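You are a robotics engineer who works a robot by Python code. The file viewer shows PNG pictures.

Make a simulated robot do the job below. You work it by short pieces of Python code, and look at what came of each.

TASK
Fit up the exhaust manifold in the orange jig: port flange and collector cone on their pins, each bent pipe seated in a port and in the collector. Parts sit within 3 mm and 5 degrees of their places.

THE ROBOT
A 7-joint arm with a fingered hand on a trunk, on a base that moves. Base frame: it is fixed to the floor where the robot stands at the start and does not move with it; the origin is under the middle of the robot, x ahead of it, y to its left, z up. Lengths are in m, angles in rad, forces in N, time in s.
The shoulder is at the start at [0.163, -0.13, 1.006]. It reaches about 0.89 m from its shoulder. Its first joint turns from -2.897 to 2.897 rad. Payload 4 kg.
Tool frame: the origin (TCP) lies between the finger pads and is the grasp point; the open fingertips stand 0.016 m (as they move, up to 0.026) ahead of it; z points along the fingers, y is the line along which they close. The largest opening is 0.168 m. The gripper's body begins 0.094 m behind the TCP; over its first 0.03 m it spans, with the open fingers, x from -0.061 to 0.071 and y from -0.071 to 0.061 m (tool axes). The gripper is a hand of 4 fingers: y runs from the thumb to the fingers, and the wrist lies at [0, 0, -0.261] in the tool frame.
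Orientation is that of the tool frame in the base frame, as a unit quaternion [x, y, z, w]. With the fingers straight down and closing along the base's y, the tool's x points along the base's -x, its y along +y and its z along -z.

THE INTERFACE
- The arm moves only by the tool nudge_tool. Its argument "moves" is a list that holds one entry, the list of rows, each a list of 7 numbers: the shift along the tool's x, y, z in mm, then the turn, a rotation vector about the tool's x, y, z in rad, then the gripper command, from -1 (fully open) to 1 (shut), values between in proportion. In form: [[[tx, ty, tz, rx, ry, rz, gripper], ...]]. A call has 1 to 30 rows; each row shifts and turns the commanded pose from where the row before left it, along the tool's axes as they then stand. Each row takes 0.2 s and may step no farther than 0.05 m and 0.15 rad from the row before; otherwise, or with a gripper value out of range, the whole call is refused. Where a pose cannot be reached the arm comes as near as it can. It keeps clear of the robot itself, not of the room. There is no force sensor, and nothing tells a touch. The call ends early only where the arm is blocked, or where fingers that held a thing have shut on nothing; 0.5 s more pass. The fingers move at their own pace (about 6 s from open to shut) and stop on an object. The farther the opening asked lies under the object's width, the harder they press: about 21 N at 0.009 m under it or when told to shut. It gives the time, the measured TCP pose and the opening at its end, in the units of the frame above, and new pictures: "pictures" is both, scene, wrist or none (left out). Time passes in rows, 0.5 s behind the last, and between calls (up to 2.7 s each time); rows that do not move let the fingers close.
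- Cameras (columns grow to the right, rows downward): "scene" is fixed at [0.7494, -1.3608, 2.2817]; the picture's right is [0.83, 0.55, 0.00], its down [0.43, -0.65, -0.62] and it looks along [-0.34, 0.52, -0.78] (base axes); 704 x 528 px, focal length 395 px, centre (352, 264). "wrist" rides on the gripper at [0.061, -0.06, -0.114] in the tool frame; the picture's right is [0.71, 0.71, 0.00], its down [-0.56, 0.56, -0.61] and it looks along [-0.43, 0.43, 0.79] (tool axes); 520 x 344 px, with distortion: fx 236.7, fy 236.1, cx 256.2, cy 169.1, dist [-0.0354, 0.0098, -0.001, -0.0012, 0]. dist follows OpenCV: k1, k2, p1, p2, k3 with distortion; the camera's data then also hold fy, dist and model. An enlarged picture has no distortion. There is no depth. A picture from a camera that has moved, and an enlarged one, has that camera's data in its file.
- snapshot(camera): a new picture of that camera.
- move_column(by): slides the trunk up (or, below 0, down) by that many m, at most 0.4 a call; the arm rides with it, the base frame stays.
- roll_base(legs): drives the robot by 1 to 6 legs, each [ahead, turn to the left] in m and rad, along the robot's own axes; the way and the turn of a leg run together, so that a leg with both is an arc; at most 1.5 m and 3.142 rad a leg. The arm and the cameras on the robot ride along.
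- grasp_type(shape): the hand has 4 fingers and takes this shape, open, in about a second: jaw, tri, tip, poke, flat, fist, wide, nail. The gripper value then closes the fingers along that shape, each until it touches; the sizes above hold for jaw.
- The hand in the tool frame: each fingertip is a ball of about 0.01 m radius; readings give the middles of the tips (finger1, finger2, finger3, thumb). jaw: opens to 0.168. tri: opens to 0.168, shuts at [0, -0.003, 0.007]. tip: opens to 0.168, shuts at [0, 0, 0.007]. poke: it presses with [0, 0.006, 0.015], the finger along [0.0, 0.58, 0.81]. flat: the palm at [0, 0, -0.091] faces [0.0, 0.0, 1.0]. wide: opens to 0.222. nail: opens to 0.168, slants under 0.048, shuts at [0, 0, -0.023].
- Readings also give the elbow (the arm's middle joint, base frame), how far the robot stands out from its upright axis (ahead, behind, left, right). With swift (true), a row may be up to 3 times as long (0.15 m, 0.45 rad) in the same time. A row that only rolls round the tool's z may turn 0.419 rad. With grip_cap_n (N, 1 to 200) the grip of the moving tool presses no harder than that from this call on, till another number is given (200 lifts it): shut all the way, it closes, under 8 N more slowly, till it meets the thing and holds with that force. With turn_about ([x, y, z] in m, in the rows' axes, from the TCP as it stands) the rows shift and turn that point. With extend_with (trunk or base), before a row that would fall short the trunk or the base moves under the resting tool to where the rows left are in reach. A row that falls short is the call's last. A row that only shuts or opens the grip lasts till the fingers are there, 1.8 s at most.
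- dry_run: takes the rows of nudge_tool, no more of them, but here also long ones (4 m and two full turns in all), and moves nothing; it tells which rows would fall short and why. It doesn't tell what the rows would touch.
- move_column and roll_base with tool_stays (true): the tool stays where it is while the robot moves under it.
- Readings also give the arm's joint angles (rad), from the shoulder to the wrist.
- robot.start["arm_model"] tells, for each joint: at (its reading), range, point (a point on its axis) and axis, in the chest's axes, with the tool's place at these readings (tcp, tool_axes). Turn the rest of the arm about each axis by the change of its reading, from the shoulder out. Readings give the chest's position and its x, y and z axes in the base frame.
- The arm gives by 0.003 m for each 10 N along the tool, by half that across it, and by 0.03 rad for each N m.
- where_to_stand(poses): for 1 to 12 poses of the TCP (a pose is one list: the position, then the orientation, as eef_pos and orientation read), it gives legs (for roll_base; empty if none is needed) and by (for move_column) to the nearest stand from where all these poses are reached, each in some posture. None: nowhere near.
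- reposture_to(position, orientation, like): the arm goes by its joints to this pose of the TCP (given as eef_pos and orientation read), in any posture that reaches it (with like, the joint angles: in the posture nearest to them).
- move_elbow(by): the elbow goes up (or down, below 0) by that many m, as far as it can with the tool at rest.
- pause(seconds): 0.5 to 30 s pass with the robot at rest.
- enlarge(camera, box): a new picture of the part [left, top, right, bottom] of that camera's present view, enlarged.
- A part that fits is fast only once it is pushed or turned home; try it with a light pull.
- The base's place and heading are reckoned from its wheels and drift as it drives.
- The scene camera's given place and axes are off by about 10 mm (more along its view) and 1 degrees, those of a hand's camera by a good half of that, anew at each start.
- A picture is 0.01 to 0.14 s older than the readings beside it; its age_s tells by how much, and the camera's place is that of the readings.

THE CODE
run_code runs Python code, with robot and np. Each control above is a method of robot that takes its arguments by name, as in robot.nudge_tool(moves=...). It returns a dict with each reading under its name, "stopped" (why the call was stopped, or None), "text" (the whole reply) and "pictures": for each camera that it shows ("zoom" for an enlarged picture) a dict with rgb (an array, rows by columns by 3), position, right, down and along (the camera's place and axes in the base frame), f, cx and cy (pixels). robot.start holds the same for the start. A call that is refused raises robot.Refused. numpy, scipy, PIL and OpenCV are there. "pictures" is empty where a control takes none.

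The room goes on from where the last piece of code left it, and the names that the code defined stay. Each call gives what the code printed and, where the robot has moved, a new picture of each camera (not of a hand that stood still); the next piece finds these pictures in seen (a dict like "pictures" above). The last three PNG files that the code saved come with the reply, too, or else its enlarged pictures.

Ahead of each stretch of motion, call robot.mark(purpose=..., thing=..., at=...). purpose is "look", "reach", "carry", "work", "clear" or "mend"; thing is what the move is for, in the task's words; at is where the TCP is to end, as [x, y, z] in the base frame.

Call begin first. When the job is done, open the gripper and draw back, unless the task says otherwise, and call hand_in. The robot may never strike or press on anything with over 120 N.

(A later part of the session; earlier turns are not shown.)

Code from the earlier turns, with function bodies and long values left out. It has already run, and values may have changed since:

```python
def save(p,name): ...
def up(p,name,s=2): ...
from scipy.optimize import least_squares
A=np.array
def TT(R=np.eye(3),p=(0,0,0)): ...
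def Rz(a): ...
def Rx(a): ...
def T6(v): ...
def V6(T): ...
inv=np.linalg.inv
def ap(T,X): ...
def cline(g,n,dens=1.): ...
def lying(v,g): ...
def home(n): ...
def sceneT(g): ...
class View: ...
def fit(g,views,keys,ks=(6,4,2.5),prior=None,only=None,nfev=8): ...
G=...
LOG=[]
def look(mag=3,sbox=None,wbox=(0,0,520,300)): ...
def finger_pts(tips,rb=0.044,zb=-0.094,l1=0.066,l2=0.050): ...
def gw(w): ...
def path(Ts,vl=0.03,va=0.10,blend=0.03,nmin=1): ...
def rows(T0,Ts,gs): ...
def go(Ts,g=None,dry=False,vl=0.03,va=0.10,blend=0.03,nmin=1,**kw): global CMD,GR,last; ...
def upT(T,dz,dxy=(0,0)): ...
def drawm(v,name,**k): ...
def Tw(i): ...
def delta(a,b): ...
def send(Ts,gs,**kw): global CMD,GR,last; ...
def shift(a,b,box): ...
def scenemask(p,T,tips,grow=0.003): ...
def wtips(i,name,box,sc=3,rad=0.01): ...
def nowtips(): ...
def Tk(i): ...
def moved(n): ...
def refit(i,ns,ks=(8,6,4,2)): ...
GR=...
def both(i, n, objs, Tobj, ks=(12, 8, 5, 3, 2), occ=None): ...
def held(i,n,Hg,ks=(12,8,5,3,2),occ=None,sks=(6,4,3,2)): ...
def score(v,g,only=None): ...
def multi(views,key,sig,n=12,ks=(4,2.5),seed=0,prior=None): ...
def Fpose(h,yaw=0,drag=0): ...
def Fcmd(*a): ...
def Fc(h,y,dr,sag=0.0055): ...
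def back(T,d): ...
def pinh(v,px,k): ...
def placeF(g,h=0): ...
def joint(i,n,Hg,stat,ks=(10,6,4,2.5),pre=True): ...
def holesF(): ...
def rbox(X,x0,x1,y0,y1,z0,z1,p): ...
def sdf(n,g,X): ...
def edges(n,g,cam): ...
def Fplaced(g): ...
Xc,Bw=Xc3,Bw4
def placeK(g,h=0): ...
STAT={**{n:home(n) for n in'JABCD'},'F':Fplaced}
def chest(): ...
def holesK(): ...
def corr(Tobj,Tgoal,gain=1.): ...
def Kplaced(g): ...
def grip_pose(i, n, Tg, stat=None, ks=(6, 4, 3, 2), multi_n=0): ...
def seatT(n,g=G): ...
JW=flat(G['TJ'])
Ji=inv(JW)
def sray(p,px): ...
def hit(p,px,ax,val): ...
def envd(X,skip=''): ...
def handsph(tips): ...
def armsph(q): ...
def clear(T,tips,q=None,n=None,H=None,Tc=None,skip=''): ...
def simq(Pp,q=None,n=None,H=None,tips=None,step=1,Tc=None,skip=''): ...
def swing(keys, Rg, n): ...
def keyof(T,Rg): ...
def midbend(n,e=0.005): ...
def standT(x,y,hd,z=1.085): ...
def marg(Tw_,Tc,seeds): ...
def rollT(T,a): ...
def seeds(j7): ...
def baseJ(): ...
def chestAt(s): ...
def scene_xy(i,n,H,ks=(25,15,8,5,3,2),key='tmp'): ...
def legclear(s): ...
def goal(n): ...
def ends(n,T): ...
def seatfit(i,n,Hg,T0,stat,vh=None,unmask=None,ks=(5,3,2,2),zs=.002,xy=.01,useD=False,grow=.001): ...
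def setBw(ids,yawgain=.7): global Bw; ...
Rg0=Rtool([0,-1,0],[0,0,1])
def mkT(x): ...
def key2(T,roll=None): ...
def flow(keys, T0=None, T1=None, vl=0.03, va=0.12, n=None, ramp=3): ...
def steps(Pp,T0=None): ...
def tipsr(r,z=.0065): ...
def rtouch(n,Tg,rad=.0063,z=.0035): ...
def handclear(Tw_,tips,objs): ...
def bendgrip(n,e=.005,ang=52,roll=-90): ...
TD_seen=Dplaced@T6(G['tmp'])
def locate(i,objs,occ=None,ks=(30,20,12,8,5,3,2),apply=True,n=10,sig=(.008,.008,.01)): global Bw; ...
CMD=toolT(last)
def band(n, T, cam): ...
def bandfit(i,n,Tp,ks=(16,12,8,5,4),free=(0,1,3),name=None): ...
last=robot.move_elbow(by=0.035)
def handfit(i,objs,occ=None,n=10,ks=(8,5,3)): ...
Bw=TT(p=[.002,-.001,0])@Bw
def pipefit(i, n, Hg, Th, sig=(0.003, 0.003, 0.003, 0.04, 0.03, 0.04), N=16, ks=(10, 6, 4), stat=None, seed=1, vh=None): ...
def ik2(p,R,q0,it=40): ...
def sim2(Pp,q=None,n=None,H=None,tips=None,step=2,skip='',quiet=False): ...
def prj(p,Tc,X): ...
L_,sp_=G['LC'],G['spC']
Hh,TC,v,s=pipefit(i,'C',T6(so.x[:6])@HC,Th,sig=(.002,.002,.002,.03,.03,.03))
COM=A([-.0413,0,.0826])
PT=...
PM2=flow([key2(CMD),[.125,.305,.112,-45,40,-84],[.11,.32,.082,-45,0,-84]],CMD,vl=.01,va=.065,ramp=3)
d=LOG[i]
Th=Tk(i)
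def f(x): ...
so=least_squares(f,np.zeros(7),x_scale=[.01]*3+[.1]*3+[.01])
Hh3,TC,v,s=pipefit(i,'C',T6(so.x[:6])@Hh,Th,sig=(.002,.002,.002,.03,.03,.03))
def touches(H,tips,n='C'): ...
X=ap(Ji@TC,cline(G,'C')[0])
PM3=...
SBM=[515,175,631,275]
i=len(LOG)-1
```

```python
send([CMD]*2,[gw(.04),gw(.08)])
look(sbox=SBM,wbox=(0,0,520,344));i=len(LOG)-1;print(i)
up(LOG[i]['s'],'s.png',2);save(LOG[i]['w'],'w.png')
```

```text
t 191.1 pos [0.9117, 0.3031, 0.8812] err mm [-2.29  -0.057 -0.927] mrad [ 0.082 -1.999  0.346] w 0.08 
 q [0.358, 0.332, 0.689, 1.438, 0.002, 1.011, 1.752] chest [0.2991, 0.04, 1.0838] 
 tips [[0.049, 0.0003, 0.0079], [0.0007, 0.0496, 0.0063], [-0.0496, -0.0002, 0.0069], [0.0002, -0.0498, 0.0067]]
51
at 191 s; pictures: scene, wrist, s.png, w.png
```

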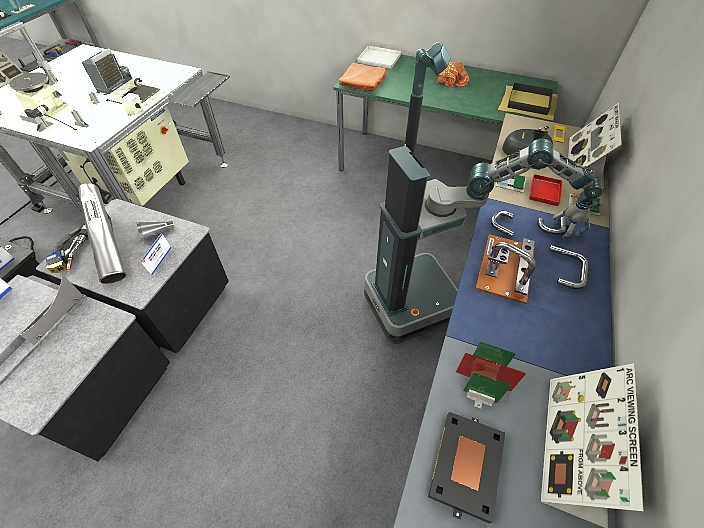

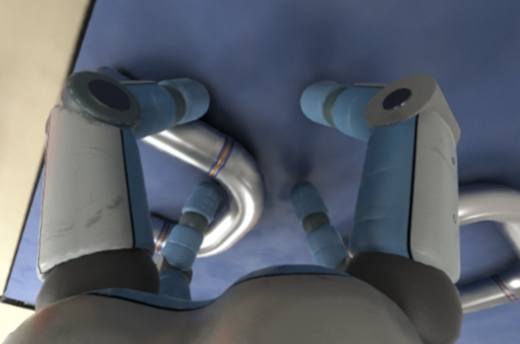

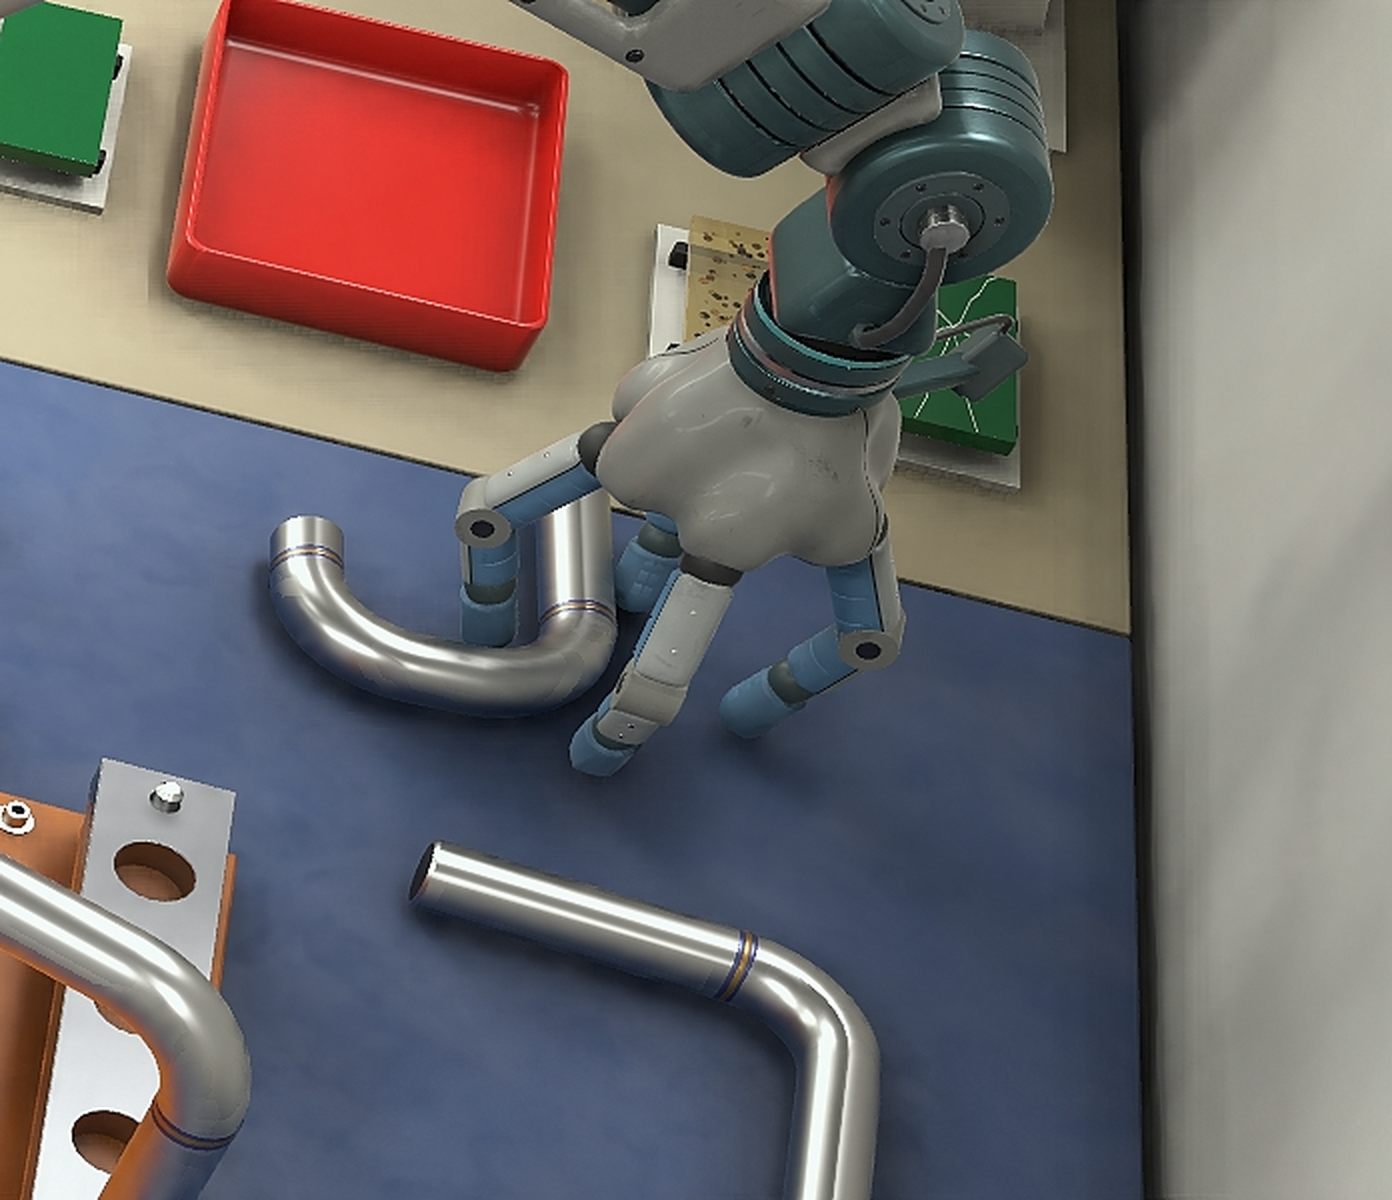

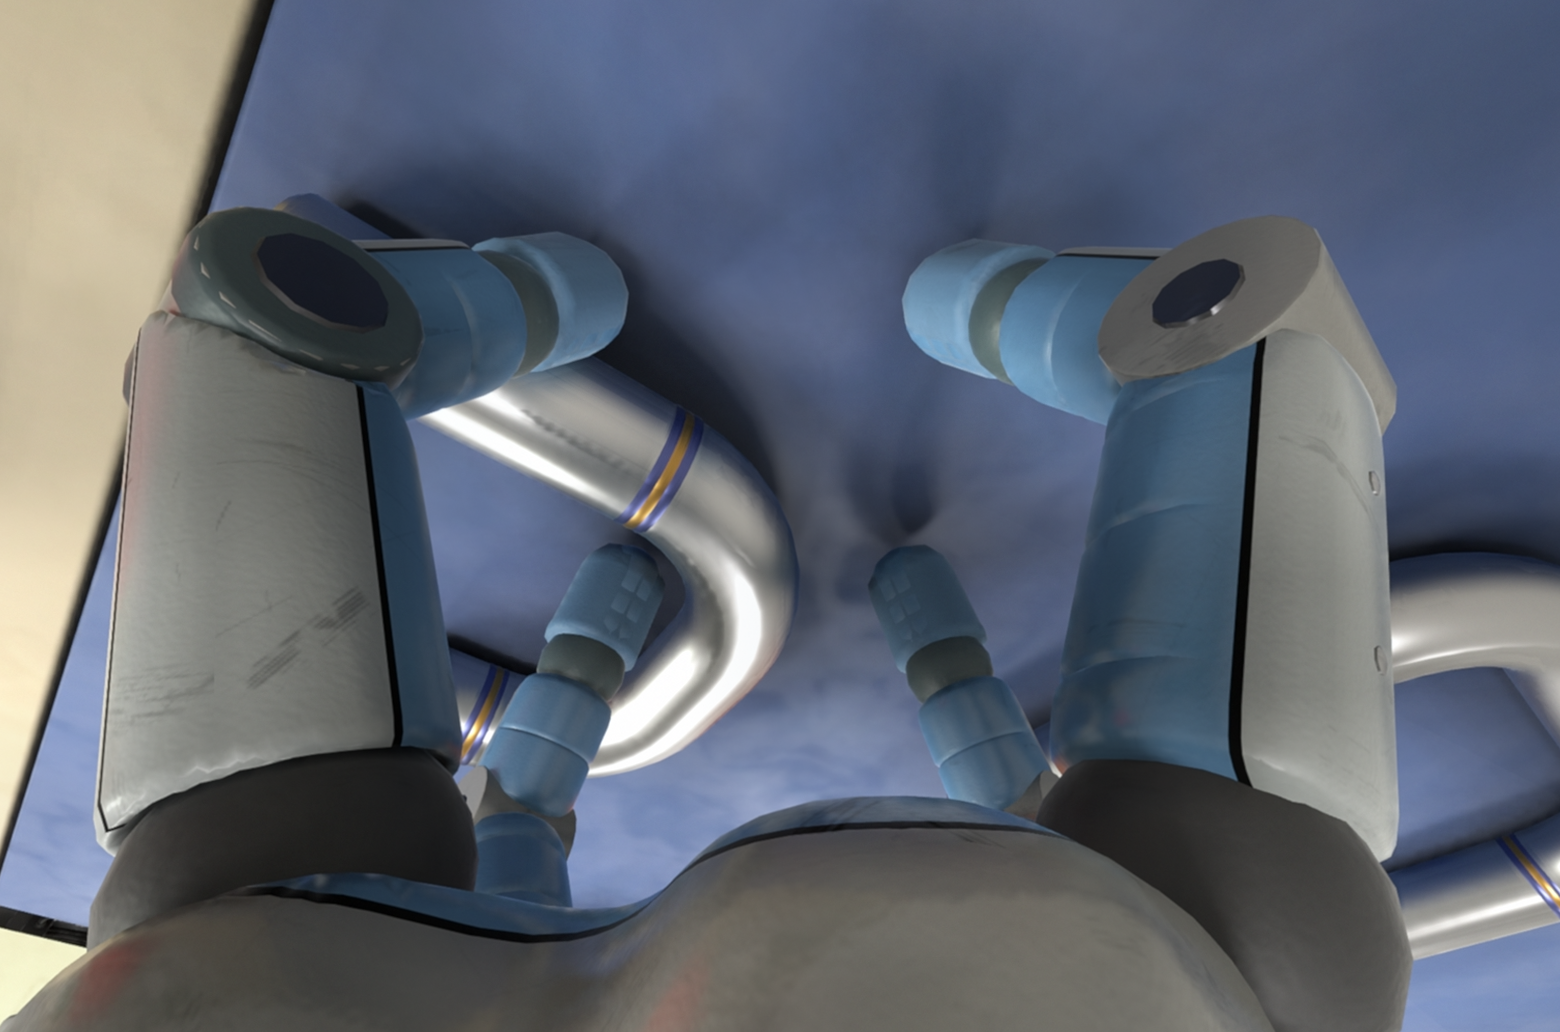

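```python
i=51;d=LOG[i];Th=Tk(i);G['TC_0']=G['TC'].copy()
def f(x):
    T=lying(x,G);return (prj(d['s'],sceneT(G),ap(T,A([[0,0,L_],[-sp_,0,L_],[-sp_,0,.056]])))-A([[578,628],[308,572],[307,535]])/2).ravel()
so=least_squares(f,[*ap(JW,A([.16,.42,0]))[:2],.34]);print(so.x,so.fun);G['TC']=so.x
s=View(d['s'],sceneT,{'C':home('C')},scenemask(d['s'],Th,d['r']['fingertips']),sig=.3);multi([s],'TC',A([.002,.002,.02]),n=10,ks=(6,4,2.5));print(s.stat(G))
v=handfit(i,{'C':STAT['C'],'B':STAT['B']});kw=f'w{i}';pw=lambda h:(lambda e:np.r_[e[:3]/0.003,e[3:]/[.003,.003,.008]])(V6(Xc@T6(h[kw])@inv(Xc)))
fit(G,[v,s],[kw,'TC'],ks=(3,2),prior=pw);print(v.stat(G),s.stat(G),*delta(Tk(i),Tw(i)));drawm(v,'w.png',sc=1);drawm(s,'s.png',sc=2)
print((ap(Ji@home('C')(G),PT)*1000).round(1));touches(inv(Tw(i))@home('C')(G),d['r']['fingertips']);print(key2(inv(Bw)@Tw(i),-84))
def leggrip(n,z=.059,x=0,yaw=0,pitch=0,roll=-90,y=.0035):
    return TT(Rz(-np.radians(yaw))@Rx(np.radians(pitch))@Rg0@Rz(np.radians(roll)),[x,y,z])
def fclear(Tw_,tips,objs):
    L=finger_pts(tips);c=A([a for a,b in L]);r=np.tile(np.r_[[.0105]*16,[.0098]*14,.012,.0135],4);c2,r2=handsph(tips);c=np.vstack([c,c2[-12:]]);r=np.r_[r,r2[-12:]];X=ap(Tw_,c);o={}
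    for k,T in objs.items():
        e=sdf(k,G,ap(inv(T),X))-r;j=e.argmin()
        if e[j]<.02: o[k]=(round(float(e[j]*1000),1),f'{j//32}.{j%32}')
    return o
for n in 'CA':
    objs={**{k:STAT[k](G) for k in 'JFKD'},**({'C':goal('C')} if n=='A' else {'A':home('A')(G)})}
    for yaw,pt in((0,0),(5,0),(0,5),(5,5),(9,5)):
        Tg=leggrip(n,yaw=yaw,pitch=pt,roll=0)
        print(n,'leg',yaw,pt,*[fclear(upT(goal(n),dz)@Tg,tp,objs) for dz in(0,.005) for tp in(tipsr(.029,.003),tipsr(.038))])
    for pt in(0,5,10):
        Tg=leggrip(n,z=G['L'+n]+.042,x=-G['sp'+n]/2,pitch=pt,roll=0)
        print(n,'cross',pt,*[fclear(upT(goal(n),dz)@Tg,tp,objs) for dz in(0,.005) for tp in(tipsr(.029,.003),tipsr(.038))])
```

```text
[0.853 0.412 0.281] [-0.115 -0.173 -0.38  -0.209  0.5    0.396]
TC score 62.5 change [-0.151 -1.893  5.094]
{'C': (93, 0.18)}
w51 score 51.1 change [-0.03  -0.888  0.642  0.172 -0.575 -1.219]
{'C': (56, 0.39), 'B': (30, 0.22)} hand vs kin [ 0.153  0.402 -0.983] [1.154 0.773 0.349]
{'C': (57, 0.3), 'B': (30, 0.19)} {'C': (92, 0.17)} [ 0.104  0.38  -1.05 ] [1.022 0.497 0.59 ]
[[150.8 421.   14. ]
 [147.  312.4  14. ]
 [ 65.2 306.2  14. ]
 [ 49.3 357.1  14. ]]
0 29 42.7 [0.049 0.    0.008] [0.064 0.001 0.105]
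1 29 16.9 [0.001 0.05  0.006] [0.008 0.003 0.145]
2 29 4.3 [-0.05  -0.     0.007] [-0.033  0.002  0.087]
3 29 0.3 [ 0.    -0.05   0.007] [0.025 0.003 0.047]
[  0.174   0.327   0.023 -44.936   0.081 -84.   ]
C leg 0 0 {'J': (-3.0, '4.1'), 'F': (-5.1, '2.9'), 'A': (13.6, '4.4')} {'J': (-3.0, '4.1'), 'F': (-5.2, '2.9'), 'A': (13.6, '4.4')} {'J': (2.0, '4.1'), 'F': (-2.3, '2.11'), 'A': (18.4, '4.4')} {'J': (2.0, '4.1'), 'F': (-2.4, '2.10'), 'A': (18.4, '4.4')}
C leg 5 0 {'J': (-3.0, '4.1'), 'F': (-3.2, '4.6'), 'A': (17.2, '4.4')} {'J': (-3.0, '4.1'), 'F': (-3.2, '4.6'), 'A': (17.2, '4.4')} {'J': (2.0, '4.1'), 'F': (-0.1, '2.9')} {'J': (2.0, '4.1'), 'F': (0.0, '2.8')}
C leg 0 5 {'J': (7.9, '4.0'), 'F': (-2.3, '2.11')} {'J': (7.9, '4.0'), 'F': (-2.3, '2.11')} {'J': (12.9, '4.0'), 'F': (-0.1, '2.13')} {'J': (12.9, '4.0'), 'F': (-0.1, '2.12')}
C leg 5 5 {'J': (7.9, '4.0'), 'F': (0.5, '2.9')} {'J': (7.9, '4.0'), 'F': (0.5, '2.23')} {'J': (12.9, '4.0'), 'F': (2.7, '2.11')} {'J': (12.9, '4.0'), 'F': (2.8, '2.21')}
C leg 9 5 {'J': (7.9, '4.0'), 'F': (1.4, '2.21')} {'J': (7.9, '4.0'), 'F': (1.3, '2.23')} {'J': (12.9, '4.0'), 'F': (4.7, '2.20')} {'J': (12.9, '4.0'), 'F': (4.1, '2.22')}
C cross 0 {'K': (-8.8, '1.30'), 'D': (10.7, '0.29')} {'K': (-10.6, '1.30'), 'D': (2.4, '0.29')} {'K': (-3.8, '1.30'), 'D': (8.6, '0.29')} {'K': (-5.6, '1.30'), 'D': (0.9, '0.29')}
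C cross 5 {'K': (-5.0, '1.30'), 'D': (9.6, '0.29')} {'K': (-6.7, '1.30'), 'D': (0.9, '0.29')} {'K': (0.0, '1.30'), 'D': (7.3, '0.29')} {'K': (-1.7, '1.30'), 'D': (-0.9, '0.29')}
C cross 10 {'K': (-0.9, '1.30'), 'D': (8.5, '0.29')} {'K': (-2.4, '1.30'), 'D': (-0.5, '0.29')} {'K': (4.1, '1.30'), 'D': (6.1, '0.29')} {'K': (2.6, '1.30'), 'D': (-2.6, '0.29')}
A leg 0 0 {'J': (-4.9, '2.31'), 'F': (-12.6, '2.30')} {'J': (-4.9, '2.31'), 'F': (-12.3, '2.14')} {'J': (-2.3, '4.6'), 'F': (-8.2, '2.30')} {'J': (-2.3, '4.6'), 'F': (-10.0, '2.30')}
A leg 5 0 {'J': (-9.9, '4.6'), 'F': (-9.5, '2.13')} {'J': (-9.9, '4.6'), 'F': (-9.8, '2.12')} {'J': (-4.9, '4.6'), 'F': (-7.8, '2.30')} {'J': (-4.9, '4.6'), 'F': (-7.2, '2.14')}
A leg 0 5 {'J': (0.1, '4.6'), 'F': (-9.4, '2.30')} {'J': (0.1, '4.6'), 'F': (-11.1, '2.30')} {'J': (4.2, '2.6'), 'F': (-4.4, '2.30')} {'J': (3.5, '2.6'), 'F': (-6.1, '2.30')}
A leg 5 5 {'J': (0.1, '4.6'), 'F': (-9.0, '2.30')} {'J': (0.1, '4.6'), 'F': (-8.1, '2.14')} {'J': (4.4, '2.5'), 'F': (-4.4, '2.30')} {'J': (3.8, '2.5'), 'F': (-6.1, '2.30')}
A leg 9 5 {'J': (0.1, '4.6'), 'F': (-5.5, '2.14')} {'J': (0.1, '4.6'), 'F': (-6.2, '2.13')} {'J': (5.1, '4.6'), 'F': (-4.4, '2.30')} {'J': (5.1, '4.6'), 'F': (-3.6, '2.30')}
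A cross 0 {'K': (4.1, '1.21')} {'K': (1.9, '1.22')} {'K': (6.7, '1.20')} {'K': (4.9, '1.20')}
A cross 5 {'K': (6.9, '1.21')} {'K': (3.7, '1.22')} {'K': (9.4, '1.20')} {'K': (7.4, '1.21')}
A cross 10 {'K': (9.6, '1.21')} {'K': (5.9, '1.22')} {'K': (12.2, '1.20')} {'K': (9.9, '1.21')}
at 191 s; pictures: w.png, s.png
```

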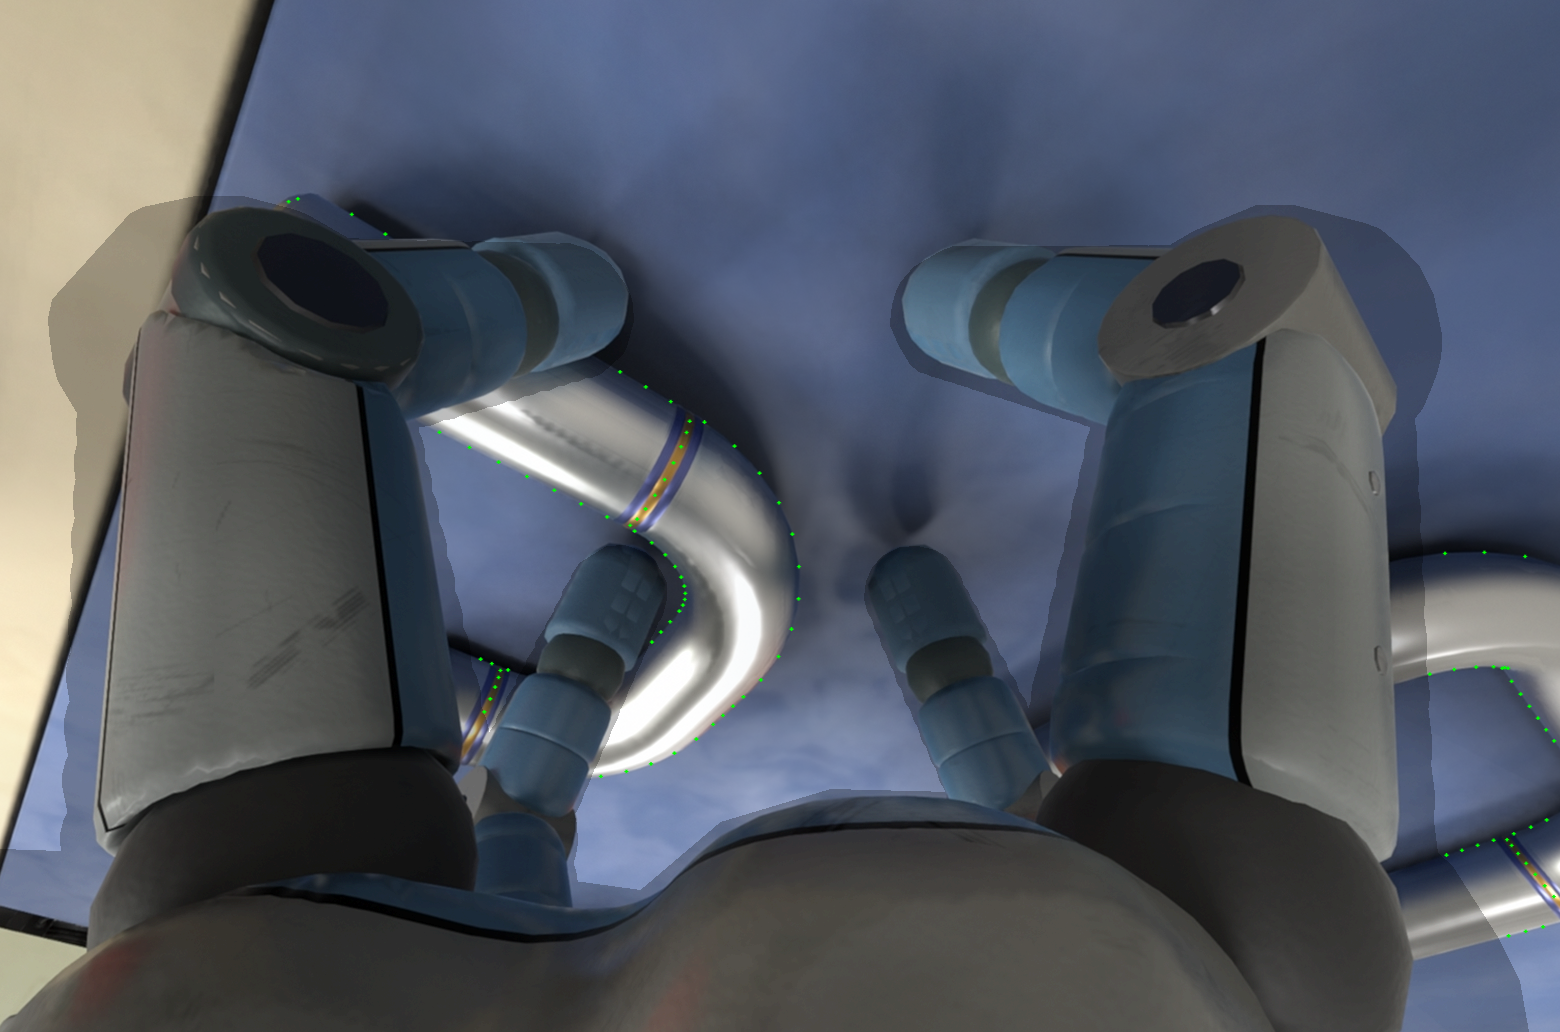

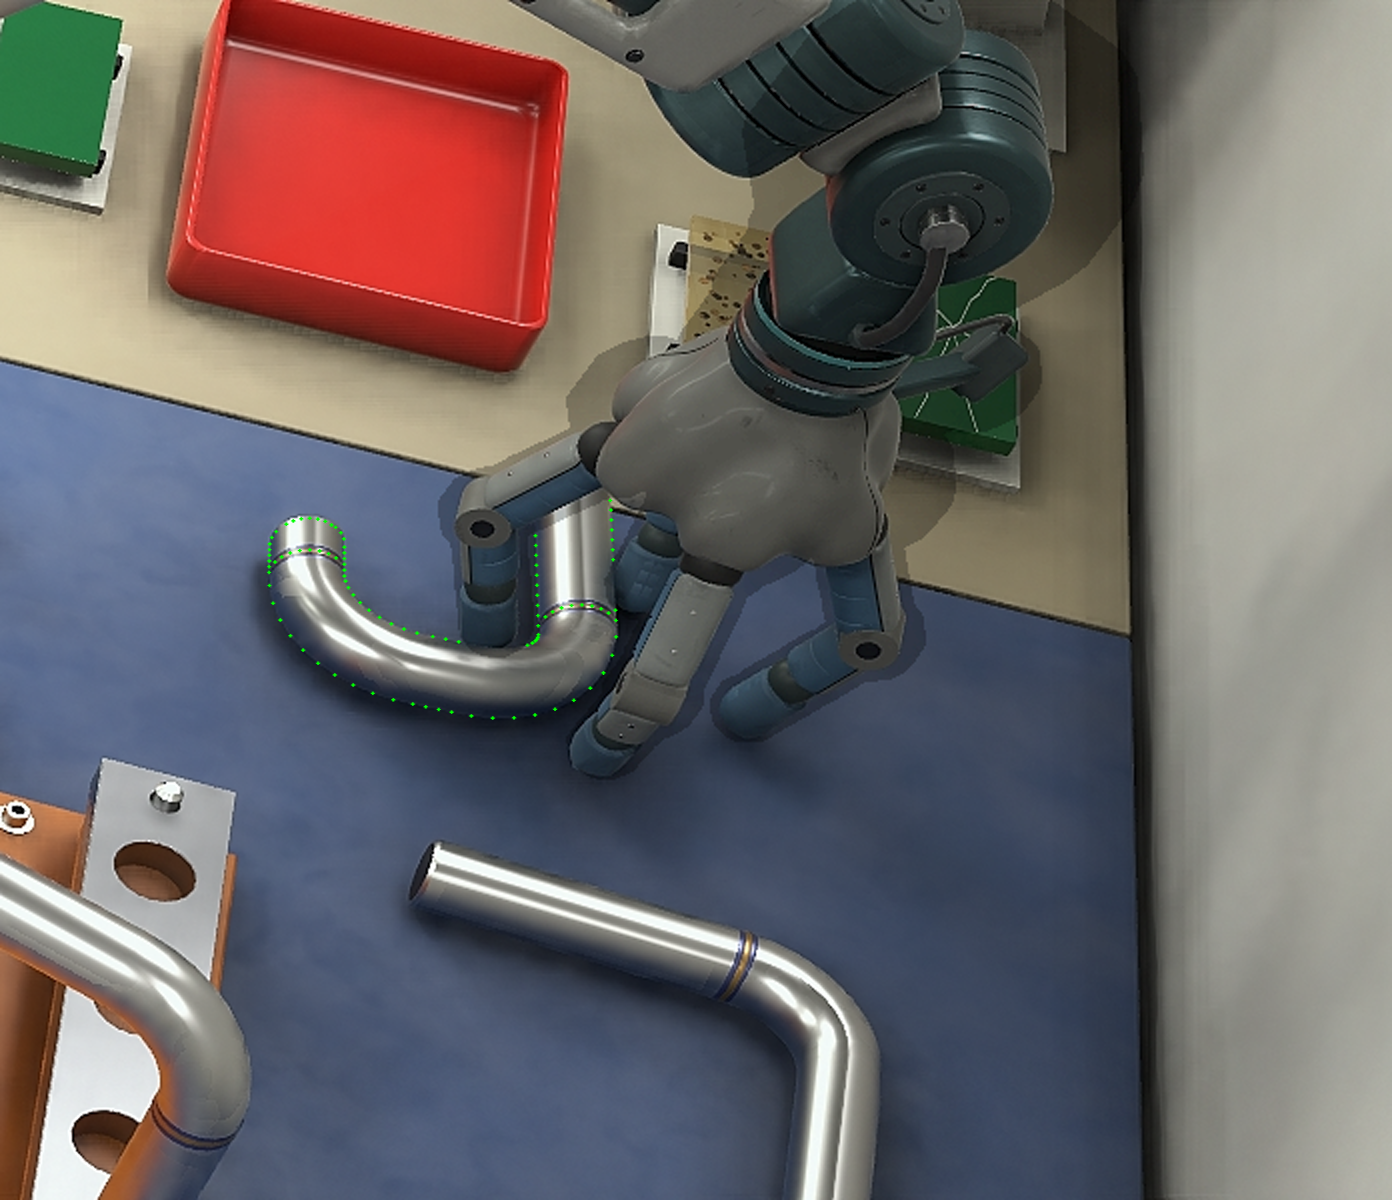

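```python
def ebox(X,lo,hi): d=np.maximum(A(lo)-X,X-A(hi));return np.linalg.norm(np.maximum(d,0),axis=1)+np.minimum(d.max(1),0)
def ecyl(X,c,r,z0,z1): return ebox(np.c_[np.linalg.norm(X[:,:2]-c,axis=1),X[:,2]],[-1,z0],[r,z1])
def epipe(n,T,X): C=ap(T,cline(G,n,4)[0]);return np.linalg.norm(X[:,None]-C[None],axis=2).min(1)-.014
def fclear(Tw_,tips,pipes,lim=.015):
    L=finger_pts(tips);c=A([a for a,b in L]);r=np.tile(np.r_[[.0105]*16,[.0098]*14,.012,.0135],4);c2,r2=handsph(tips);c=np.vstack([c,c2[-12:]]);r=np.r_[r,r2[-12:]];X=ap(Tw_,c);Y=ap(Ji,X)
    E={'F':ebox(Y,[-.025,-.157,0],[.025,.159,.0532]),'pin':np.minimum(ecyl(Y,[0,.143],.005,0,.06),ecyl(Y,[0,-.143],.005,0,.06)),'K':ebox(Y,[-.1654,-.0703,.085],[-.0854,.0097,.1094]),'plate':ebox(Y,[-.175,-.17,0],[.04,.17,.012]),'bench':Y[:,2],**{k:epipe(k,T,X) for k,T in pipes.items()}};o={}
    for k,e in E.items():
        e=e-r;j=e.argmin()
        if e[j]<lim: o[k]=(round(float(e[j]*1000),1),f'{j//32}.{j%32}')
    return o
for n in 'CA':
    objs={'D':TD_seen,**({'C':goal('C')} if n=='A' else {'A':home('A')(G)})}
    for yaw,pt in((0,0),(4,0),(0,4),(4,4),(8,4)):
        Tg=leggrip(n,yaw=yaw,pitch=pt,roll=0)
        print(n,'leg',yaw,pt,*[fclear(upT(goal(n),dz)@Tg,tp,objs) for dz in(0,.005) for tp in(tipsr(.029,.003),tipsr(.038))])
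    for pt in(0,5):
        Tg=leggrip(n,z=G['L'+n]+.042,x=-G['sp'+n]/2,pitch=pt,roll=0)
        print(n,'cross',pt,*[fclear(upT(goal(n),dz)@Tg,tp,objs) for dz in(0,.005) for tp in(tipsr(.029,.003),tipsr(.038))])
def fitin(n,Tg,r):
    L=finger_pts(tipsr(r));c=A([a for a,b in L]).reshape(4,32,3)[:,16:30];return A([min((epipe(n,np.eye(4),ap(back(Tg,b),c[k]))-.0098).min() for b in(0,.003)) for k in range(4)])*1000
for n in 'CA':
    best=max(((fitin(n,leggrip(n,z=G['L'+n]+.042-s_,x=-G['sp'+n]/2,roll=0),r_).min(),s_,r_) for s_ in np.arange(0,.012,.001) for r_ in np.arange(.033,.05,.001)));print(n,'cross fit',best)
for z in(.056,.058,.06,.062):
    best=max(((fitin('C',leggrip('C',z=z,x=-s_,roll=0),r_).min(),s_,r_) for s_ in np.arange(0,.008,.002) for r_ in np.arange(.038,.052,.002)));print(z,'leg fit',best,rtouch('C',leggrip('C',z=z,roll=0)))
```

```text
C leg 0 0 {'F': (-3.5, '2.9'), 'pin': (3.9, '4.2')} {'F': (-3.8, '2.8'), 'pin': (3.9, '4.2')} {'F': (0.6, '2.10'), 'pin': (8.2, '4.2')} {'F': (0.3, '2.9'), 'pin': (8.2, '4.2')}
C leg 4 0 {'F': (-3.2, '4.6'), 'pin': (-0.4, '4.2')} {'F': (-3.2, '4.6'), 'pin': (-0.4, '4.2')} {'F': (1.8, '4.6'), 'pin': (4.3, '4.2')} {'F': (1.8, '4.6'), 'pin': (4.3, '4.2')}
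C leg 0 4 {'F': (-0.3, '2.10'), 'pin': (13.7, '4.2')} {'F': (-0.5, '2.10'), 'pin': (13.7, '4.2')} {'F': (3.4, '2.30')} {'F': (3.3, '2.11')}
C leg 4 4 {'F': (2.8, '2.9'), 'pin': (10.2, '4.2')} {'F': (2.8, '2.8'), 'pin': (10.2, '4.2')} {'F': (6.4, '2.11')} {'F': (6.4, '2.10')}
C leg 8 4 {'F': (4.7, '4.6'), 'pin': (8.8, '4.2')} {'F': (4.7, '4.6'), 'pin': (8.8, '4.2')} {'F': (9.0, '2.20'), 'pin': (13.8, '4.2')} {'F': (8.6, '2.22'), 'pin': (13.8, '4.2')}
C cross 0 {'K': (-8.7, '1.30'), 'D': (10.1, '0.29')} {'K': (-10.5, '1.30'), 'D': (1.8, '0.29')} {'K': (-3.7, '1.30'), 'D': (8.0, '0.29')} {'K': (-5.5, '1.30'), 'D': (0.2, '0.29')}
C cross 5 {'K': (-4.9, '1.30'), 'D': (8.9, '0.29')} {'K': (-6.6, '1.30'), 'D': (0.2, '0.29')} {'K': (0.1, '1.30'), 'D': (6.6, '0.29')} {'K': (-1.6, '1.30'), 'D': (-1.6, '0.29')}
A leg 0 0 {'F': (-12.4, '2.30'), 'pin': (-2.0, '2.31')} {'F': (-12.2, '2.14'), 'pin': (-2.0, '2.31')} {'F': (-8.2, '2.30'), 'pin': (2.1, '2.31')} {'F': (-9.9, '2.30'), 'pin': (2.1, '2.31')}
A leg 4 0 {'F': (-9.6, '2.13'), 'pin': (-4.8, '2.31')} {'F': (-10.3, '2.13'), 'pin': (-4.8, '2.31')} {'F': (-6.9, '2.30'), 'pin': (-0.4, '4.6')} {'F': (-6.8, '2.30'), 'pin': (-0.4, '4.6')}
A leg 0 4 {'F': (-10.2, '2.30'), 'pin': (3.2, '2.3')} {'F': (-12.0, '2.30'), 'pin': (2.6, '2.3')} {'F': (-5.2, '2.30'), 'pin': (7.3, '2.4')} {'F': (-7.0, '2.30'), 'pin': (6.6, '2.4')}
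A leg 4 4 {'F': (-9.0, '2.30'), 'pin': (1.6, '2.31')} {'F': (-8.4, '2.14'), 'pin': (1.6, '2.31')} {'F': (-4.8, '2.30'), 'pin': (6.6, '2.31')} {'F': (-5.8, '2.30'), 'pin': (6.6, '2.3')}
A leg 8 4 {'F': (-5.4, '2.13'), 'pin': (0.4, '4.6')} {'F': (-5.8, '2.13'), 'pin': (0.4, '4.6')} {'F': (-2.7, '2.30'), 'pin': (4.9, '4.6')} {'F': (-2.7, '2.30'), 'pin': (4.9, '4.6')}
A cross 0 {'K': (9.7, '1.22')} {'K': (5.0, '1.23')} {'K': (13.4, '1.20')} {'K': (9.3, '1.22')}
A cross 5 {'K': (12.8, '1.23')} {'K': (7.7, '1.24')} {} {'K': (12.2, '1.23')}
C cross fit (np.float64(-1.3082696844825357), np.float64(0.005), np.float64(0.037000000000000005))
A cross fit (np.float64(1.1101528246048338), np.float64(0.003), np.float64(0.038000000000000006))
0.056 leg fit (np.float64(4.870930882912778), np.float64(0.002), np.float64(0.044000000000000004)) [0.066 0.028 0.028 0.028]
0.058 leg fit (np.float64(3.6624347024461716), np.float64(0.002), np.float64(0.042)) [0.066 0.028 0.028 0.028]
0.06 leg fit (np.float64(2.389692014470016), np.float64(0.002), np.float64(0.04)) [0.066 0.028 0.028 0.028]
0.062 leg fit (np.float64(0.9793451317438289), np.float64(0.002), np.float64(0.038)) [0.066 0.028 0.028 0.028]
at 191 s; pictures: none, as the robot has not moved
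```

```python
TgC=leggrip('C',z=.059,x=-.0015,yaw=2.5,pitch=4,roll=-90,y=.006);print(fitin('C',TgC,.042),fclear(home('C')(G)@TgC,tipsr(.042),{}))
Tprev=Tw(51)@inv(Tk(51))
TpC=corr(Tw(51),home('C')(G)@TgC)
PU=path([CMD,upT(CMD,.027,(.0015,0)),back(TpC,.032)],vl=.014,va=.12,blend=.012);steps(PU)
q=sim2(PU+[TpC],tips=tipsr(.0495),step=1)
HC=inv(TgC);Tse=inv(Bw)@goal('C')@TgC;kg=key2(Tse);kp=key2(TpC,-90);print(kp,kg,marg(Bw@Tse,chest(),[[-1.12,2.19,1.33,.89,1.32,-.19,1.41]]))
PC2=flow([kp,kp+[-.01,-.01,.05,0,6,0],[.07,.24,.16,-80,42,-90],[.015,.10,.165,-80,72,-90],kg+[-.004,.05,.035,1,-2,0],kg+[-.001,.008,.024,0,0,0]],TpC,vl=.026,va=.1);steps(PC2,TpC)
q=sim2(PC2+[upT(Tse,.018),Tse],q,'C',HC,tipsr(.029,.003),skip='C')
print(robot.dry_run(moves=[rows(CMD,PU[3::4]+[TpC]+PC2[1::2]+[upT(Tse,.018),Tse,back(Tse,.035)],1.)])['text'])
```

```text
[4.958 2.907 7.696 4.18 ] {'bench': (0.4, '0.29')}
9 rows; max 12.7 0.114
0 [0.178 0.325 0.029] [0.36 0.33 0.69 1.42 0.   1.03 1.76] 0.0 hand:C 2 arm:table 79
1 [0.179 0.325 0.038] [0.36 0.32 0.68 1.41 0.   1.06 1.76] 0.0 hand:C 5 arm:table 79
2 [0.178 0.327 0.051] [ 0.36  0.33  0.66  1.39 -0.01  1.1   1.81] 0.0 hand:C 16 arm:table 79
3 [0.174 0.333 0.052] [ 0.34  0.35  0.66  1.38 -0.04  1.11  1.94] 0.0 hand:C 19 arm:table 79
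4 [0.17  0.339 0.053] [ 0.33  0.37  0.66  1.38 -0.06  1.12  2.08] 0.0 hand:C 12 arm:table 79
5 [0.166 0.344 0.053] [ 0.31  0.39  0.66  1.39 -0.1   1.13  2.21] 0.0 hand:C 7 arm:table 79
6 [0.162 0.35  0.053] [ 0.29  0.41  0.66  1.39 -0.13  1.13  2.35] 0.0 hand:C 8 arm:table 79
7 [0.159 0.354 0.053] [ 0.28  0.43  0.65  1.4  -0.15  1.13  2.44] 0.0 hand:C 10 arm:table 79
8 [0.158 0.356 0.053] [ 0.28  0.43  0.65  1.4  -0.17  1.13  2.49] 0.0 hand:C 12 arm:table 79
9 [0.156 0.358 0.021] [ 0.27  0.44  0.7   1.44 -0.14  1.04  2.47] 0.0 hand:C -5 arm:table 79
max joint step [0.02 0.02 0.05 0.04 0.03 0.08 0.14] end [ 0.27  0.44  0.7   1.44 -0.14  1.04  2.47] 0.0
[  0.156   0.358   0.021 -85.748  -4.084 -90.   ] [ -0.003  -0.028   0.099 -83.738  86.    -90.   ] (np.float64(0.1593153721387616), array([-1.102,  2.04 ,  1.419,  0.814,  1.307, -0.114,  1.423]))
23 rows; max 24.9 0.096
0 [0.155 0.358 0.03 ] [ 0.26  0.43  0.68  1.44 -0.12  1.06  2.46] 0.0 hand:table 14 arm:table 79 pipe:table 9 self 227
2 [0.147 0.349 0.069] [0.24 0.4  0.59 1.44 0.06 1.15 2.36] 0.0 hand:left 45 arm:table 79 pipe:table 44 self 223
4 [0.128 0.327 0.108] [ 0.44 -0.02  0.47  1.52  0.53  1.18  2.12] 0.0 hand:left 63 arm:table 79 pipe:left 71 self 223
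6 [0.107 0.299 0.134] [ 0.38 -0.06  0.45  1.55  0.96  1.12  1.79] 0.0 hand:left 82 arm:table 79 pipe:F 78 self 210
8 [0.086 0.268 0.153] [ 0.34 -0.09  0.4   1.67  1.18  0.99  1.68] 0.0 hand:F 97 arm:table 79 pipe:J 79 self 191
10 [0.066 0.232 0.161] [ 0.32 -0.11  0.36  1.85  1.26  0.84  1.72] 0.0 hand:F 80 arm:table 79 pipe:F 73 self 182
12 [0.046 0.187 0.163] [ 0.31 -0.11  0.35  2.06  1.3   0.68  1.84] 0.0 hand:J 74 arm:table 79 pipe:F 48 self 183
14 [0.028 0.14  0.165] [ 0.33 -0.11  0.38  2.24  1.33  0.53  1.98] 0.0 hand:J 66 arm:table 79 pipe:J 40 self 194
16 [0.013 0.093 0.165] [ 0.36 -0.09  0.45  2.4   1.37  0.39  2.15] 0.0 hand:J 57 arm:table 79 pipe:J 39 self 210
18 [-0.002  0.05   0.147] [-0.48  1.25  0.82  1.91  1.37 -0.06  1.92] 0.0 hand:J 35 arm:left 77 pipe:K 25 self 262
20 [-0.006  0.004  0.129] [-0.71  1.62  1.05  1.54  1.37 -0.17  1.78] 0.0 hand:F 18 arm:left 59 pipe:K 8 self 260
22 [-0.004 -0.02   0.123] [-0.66  1.62  1.09  1.51  1.35 -0.22  1.78] 0.0 hand:F 11 arm:A 62 pipe:K 2 self 260
24 [-0.003 -0.028  0.099] [-0.63  1.61  1.16  1.47  1.35 -0.24  1.81] 0.0 hand:F -4 arm:A 39 pipe:F -20 self 259
max joint step [0.43 0.72 0.21 0.35 0.26 0.3  0.18] end [-0.63  1.61  1.16  1.47  1.35 -0.24  1.81] 0.0
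every row is in reach
fingertips at the last pose, as now bent (base frame): [[0.826, -0.043, 0.992], [0.76, -0.063, 0.992], [0.758, -0.059, 0.923], [0.825, -0.038, 0.923]]
at 191 s; pictures: scene, wrist
```

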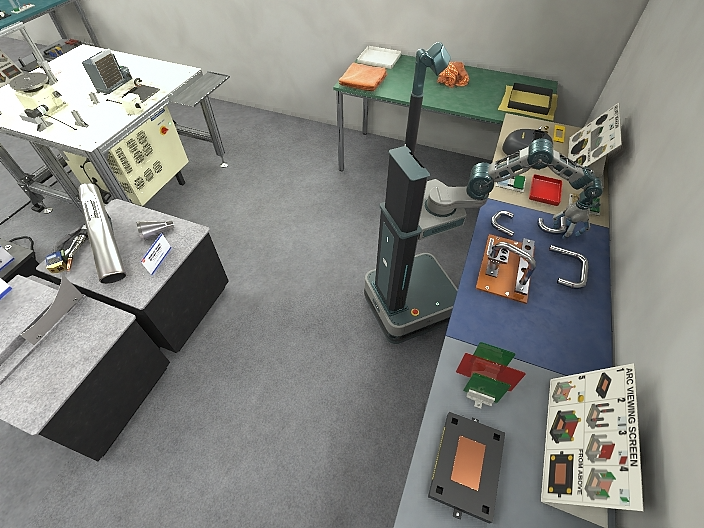

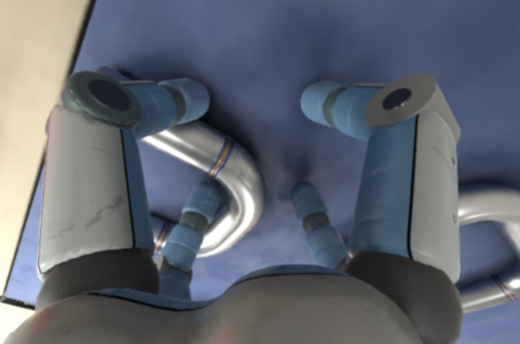

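```python
robot.mark(purpose='mend',thing='bent pipe (inner right)',at=[float(a_) for a_ in TpC[:3,3]])
send(PU,[GR]*3+[gw(.066)]*(len(PU)-3))
look(sbox=SBM);i=len(LOG)-1;print(i)
s=refit(i,'C',ks=(5,3,2))
v=handfit(i,{'C':STAT['C'],'B':STAT['B']});drawm(v,'w.png',sc=1)
print('to goal',*delta(Tw(i),home('C')(G)@TgC),'by kin',*delta(Tprev@Tk(i),home('C')(G)@TgC))
```

```text
t 193.4 pos [0.8879, 0.3294, 0.911] err mm [-0.557 -0.633  0.612] mrad [ 4.26  -0.451  3.686] w 0.066 
 q [0.276, 0.44, 0.648, 1.403, -0.173, 1.129, 2.489] chest [0.2991, 0.04, 1.0838] 
 tips [[0.0421, 0.0007, 0.0066], [-0.0005, 0.0431, 0.0079], [-0.0421, 0.0002, 0.0069], [-0.0004, -0.0437, 0.0073]]
52
{'C': array([ 0.374, -0.029, -6.978])} {'C': (90, 0.25)}
w52 score 48.1 change [-0.007  0.353 -0.286  1.248 -3.946 -1.255]
{'C': (81, 0.34), 'B': (13, 0.35)} hand vs kin [-0.198  0.561 -0.177] [ 0.841  1.823 -2.375]
to goal [ -2.286   4.303 -33.415] [-5.296 -1.867 -3.509] by kin [ -2.587   4.529 -32.581] [-5.473 -0.547 -6.477]
at 193 s; pictures: scene, wrist, w.png
```

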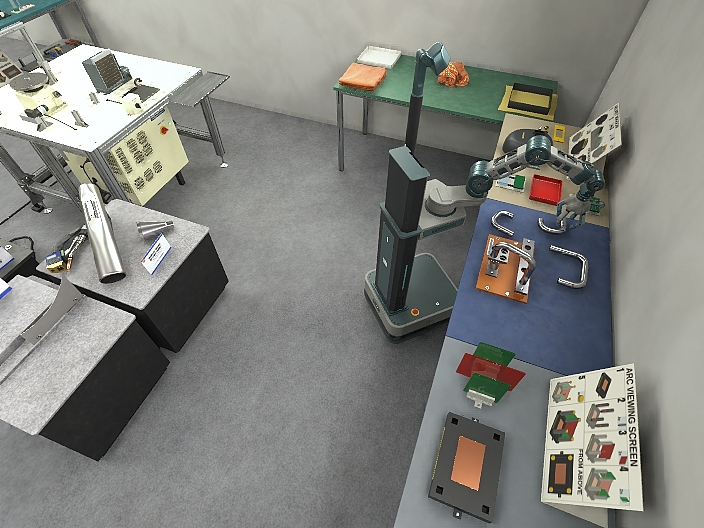

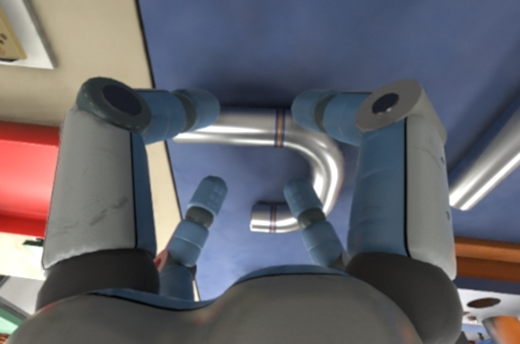

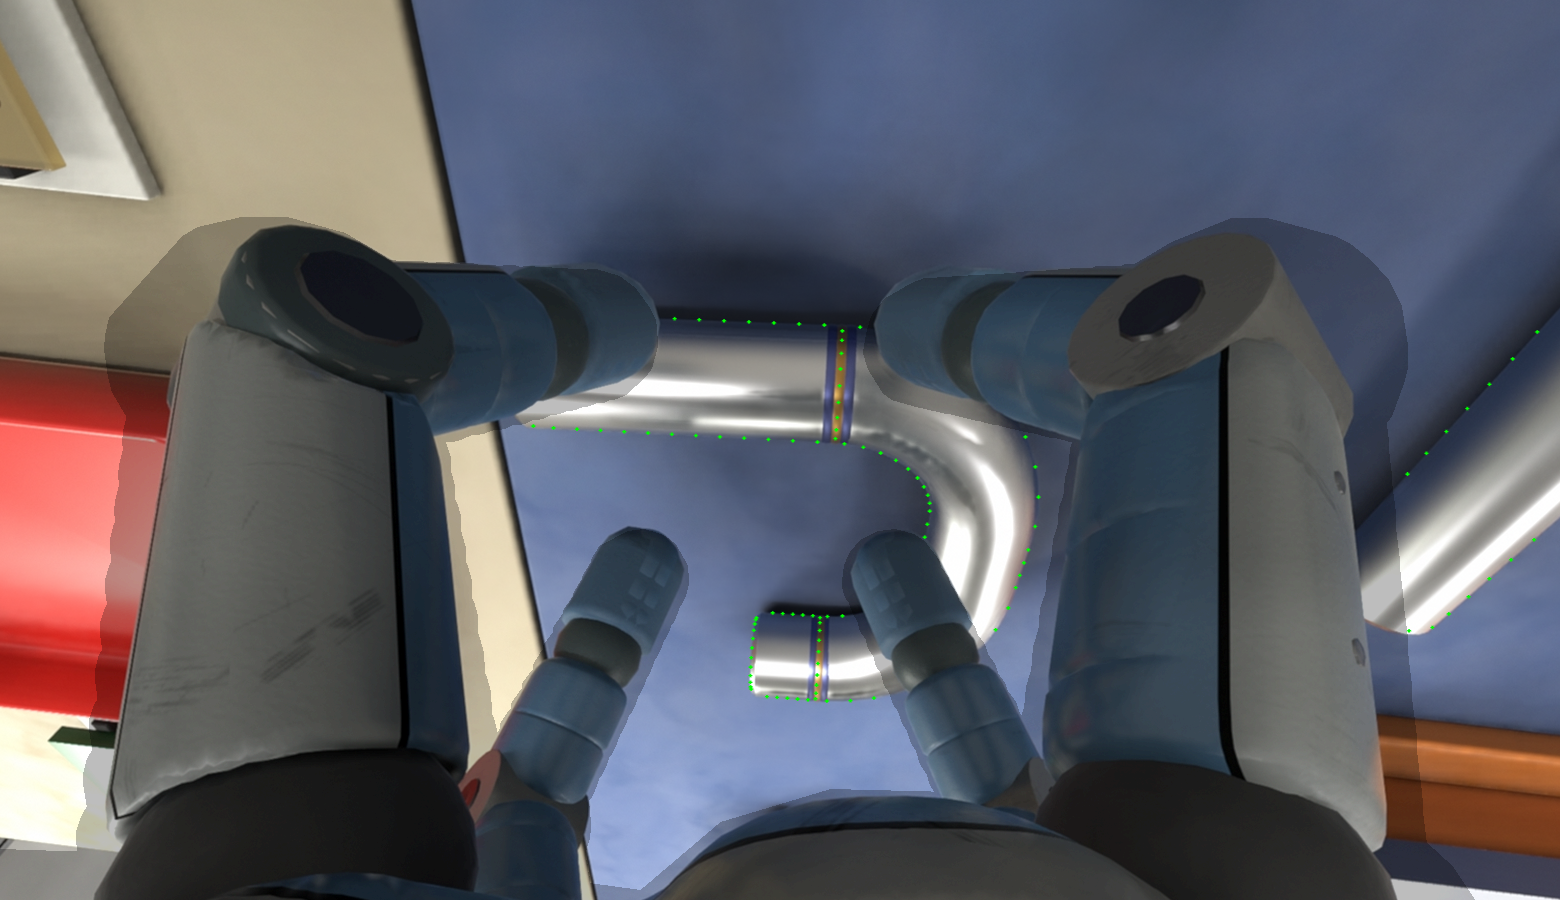

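```python
TpC=corr(Tw(52),home('C')(G)@TgC)
go([upT(TpC,.022),TpC],vl=.011,blend=.005)
look(sbox=SBM);i=len(LOG)-1;print(i)
v=handfit(i,{'C':STAT['C'],'B':STAT['B']});drawm(v,'w.png',sc=1)
print('to goal',*delta(Tw(i),home('C')(G)@TgC));print((ap(inv(home('C')(G))@Tw(i),A(last['fingertips']))*1000).round(1))
```

```text
t 195.0 pos [0.8848, 0.3357, 0.8794] err mm [-1.482  1.318  2.42 ] mrad [-0.7   -6.372  9.752] w 0.0661 
 q [0.257, 0.44, 0.691, 1.449, -0.124, 1.035, 2.457] chest [0.2989, 0.0399, 1.0838] 
 tips [[0.0413, -0.0003, 0.0054], [-0.0005, 0.0431, 0.0079], [-0.0421, 0.0002, 0.0069], [-0.0004, -0.0437, 0.0073]]
53
w53 score 52.3 change [-0.321  1.369  0.256 -1.391 -4.107 -0.836]
{'C': (78, 0.45), 'B': (12, 0.15)} hand vs kin [-1.586  0.411  0.839] [ 2.953  1.962 -1.828]
to goal [ 0.404 -1.232 -1.725] [ 2.387  8.906 -8.236]
[[ 27.8  -0.6  86. ]
 [-32.5  -1.   87.5]
 [-31.9   3.8  27.9]
 [ 28.6   1.4  25.9]]
at 195 s; pictures: scene, wrist, w.png
```

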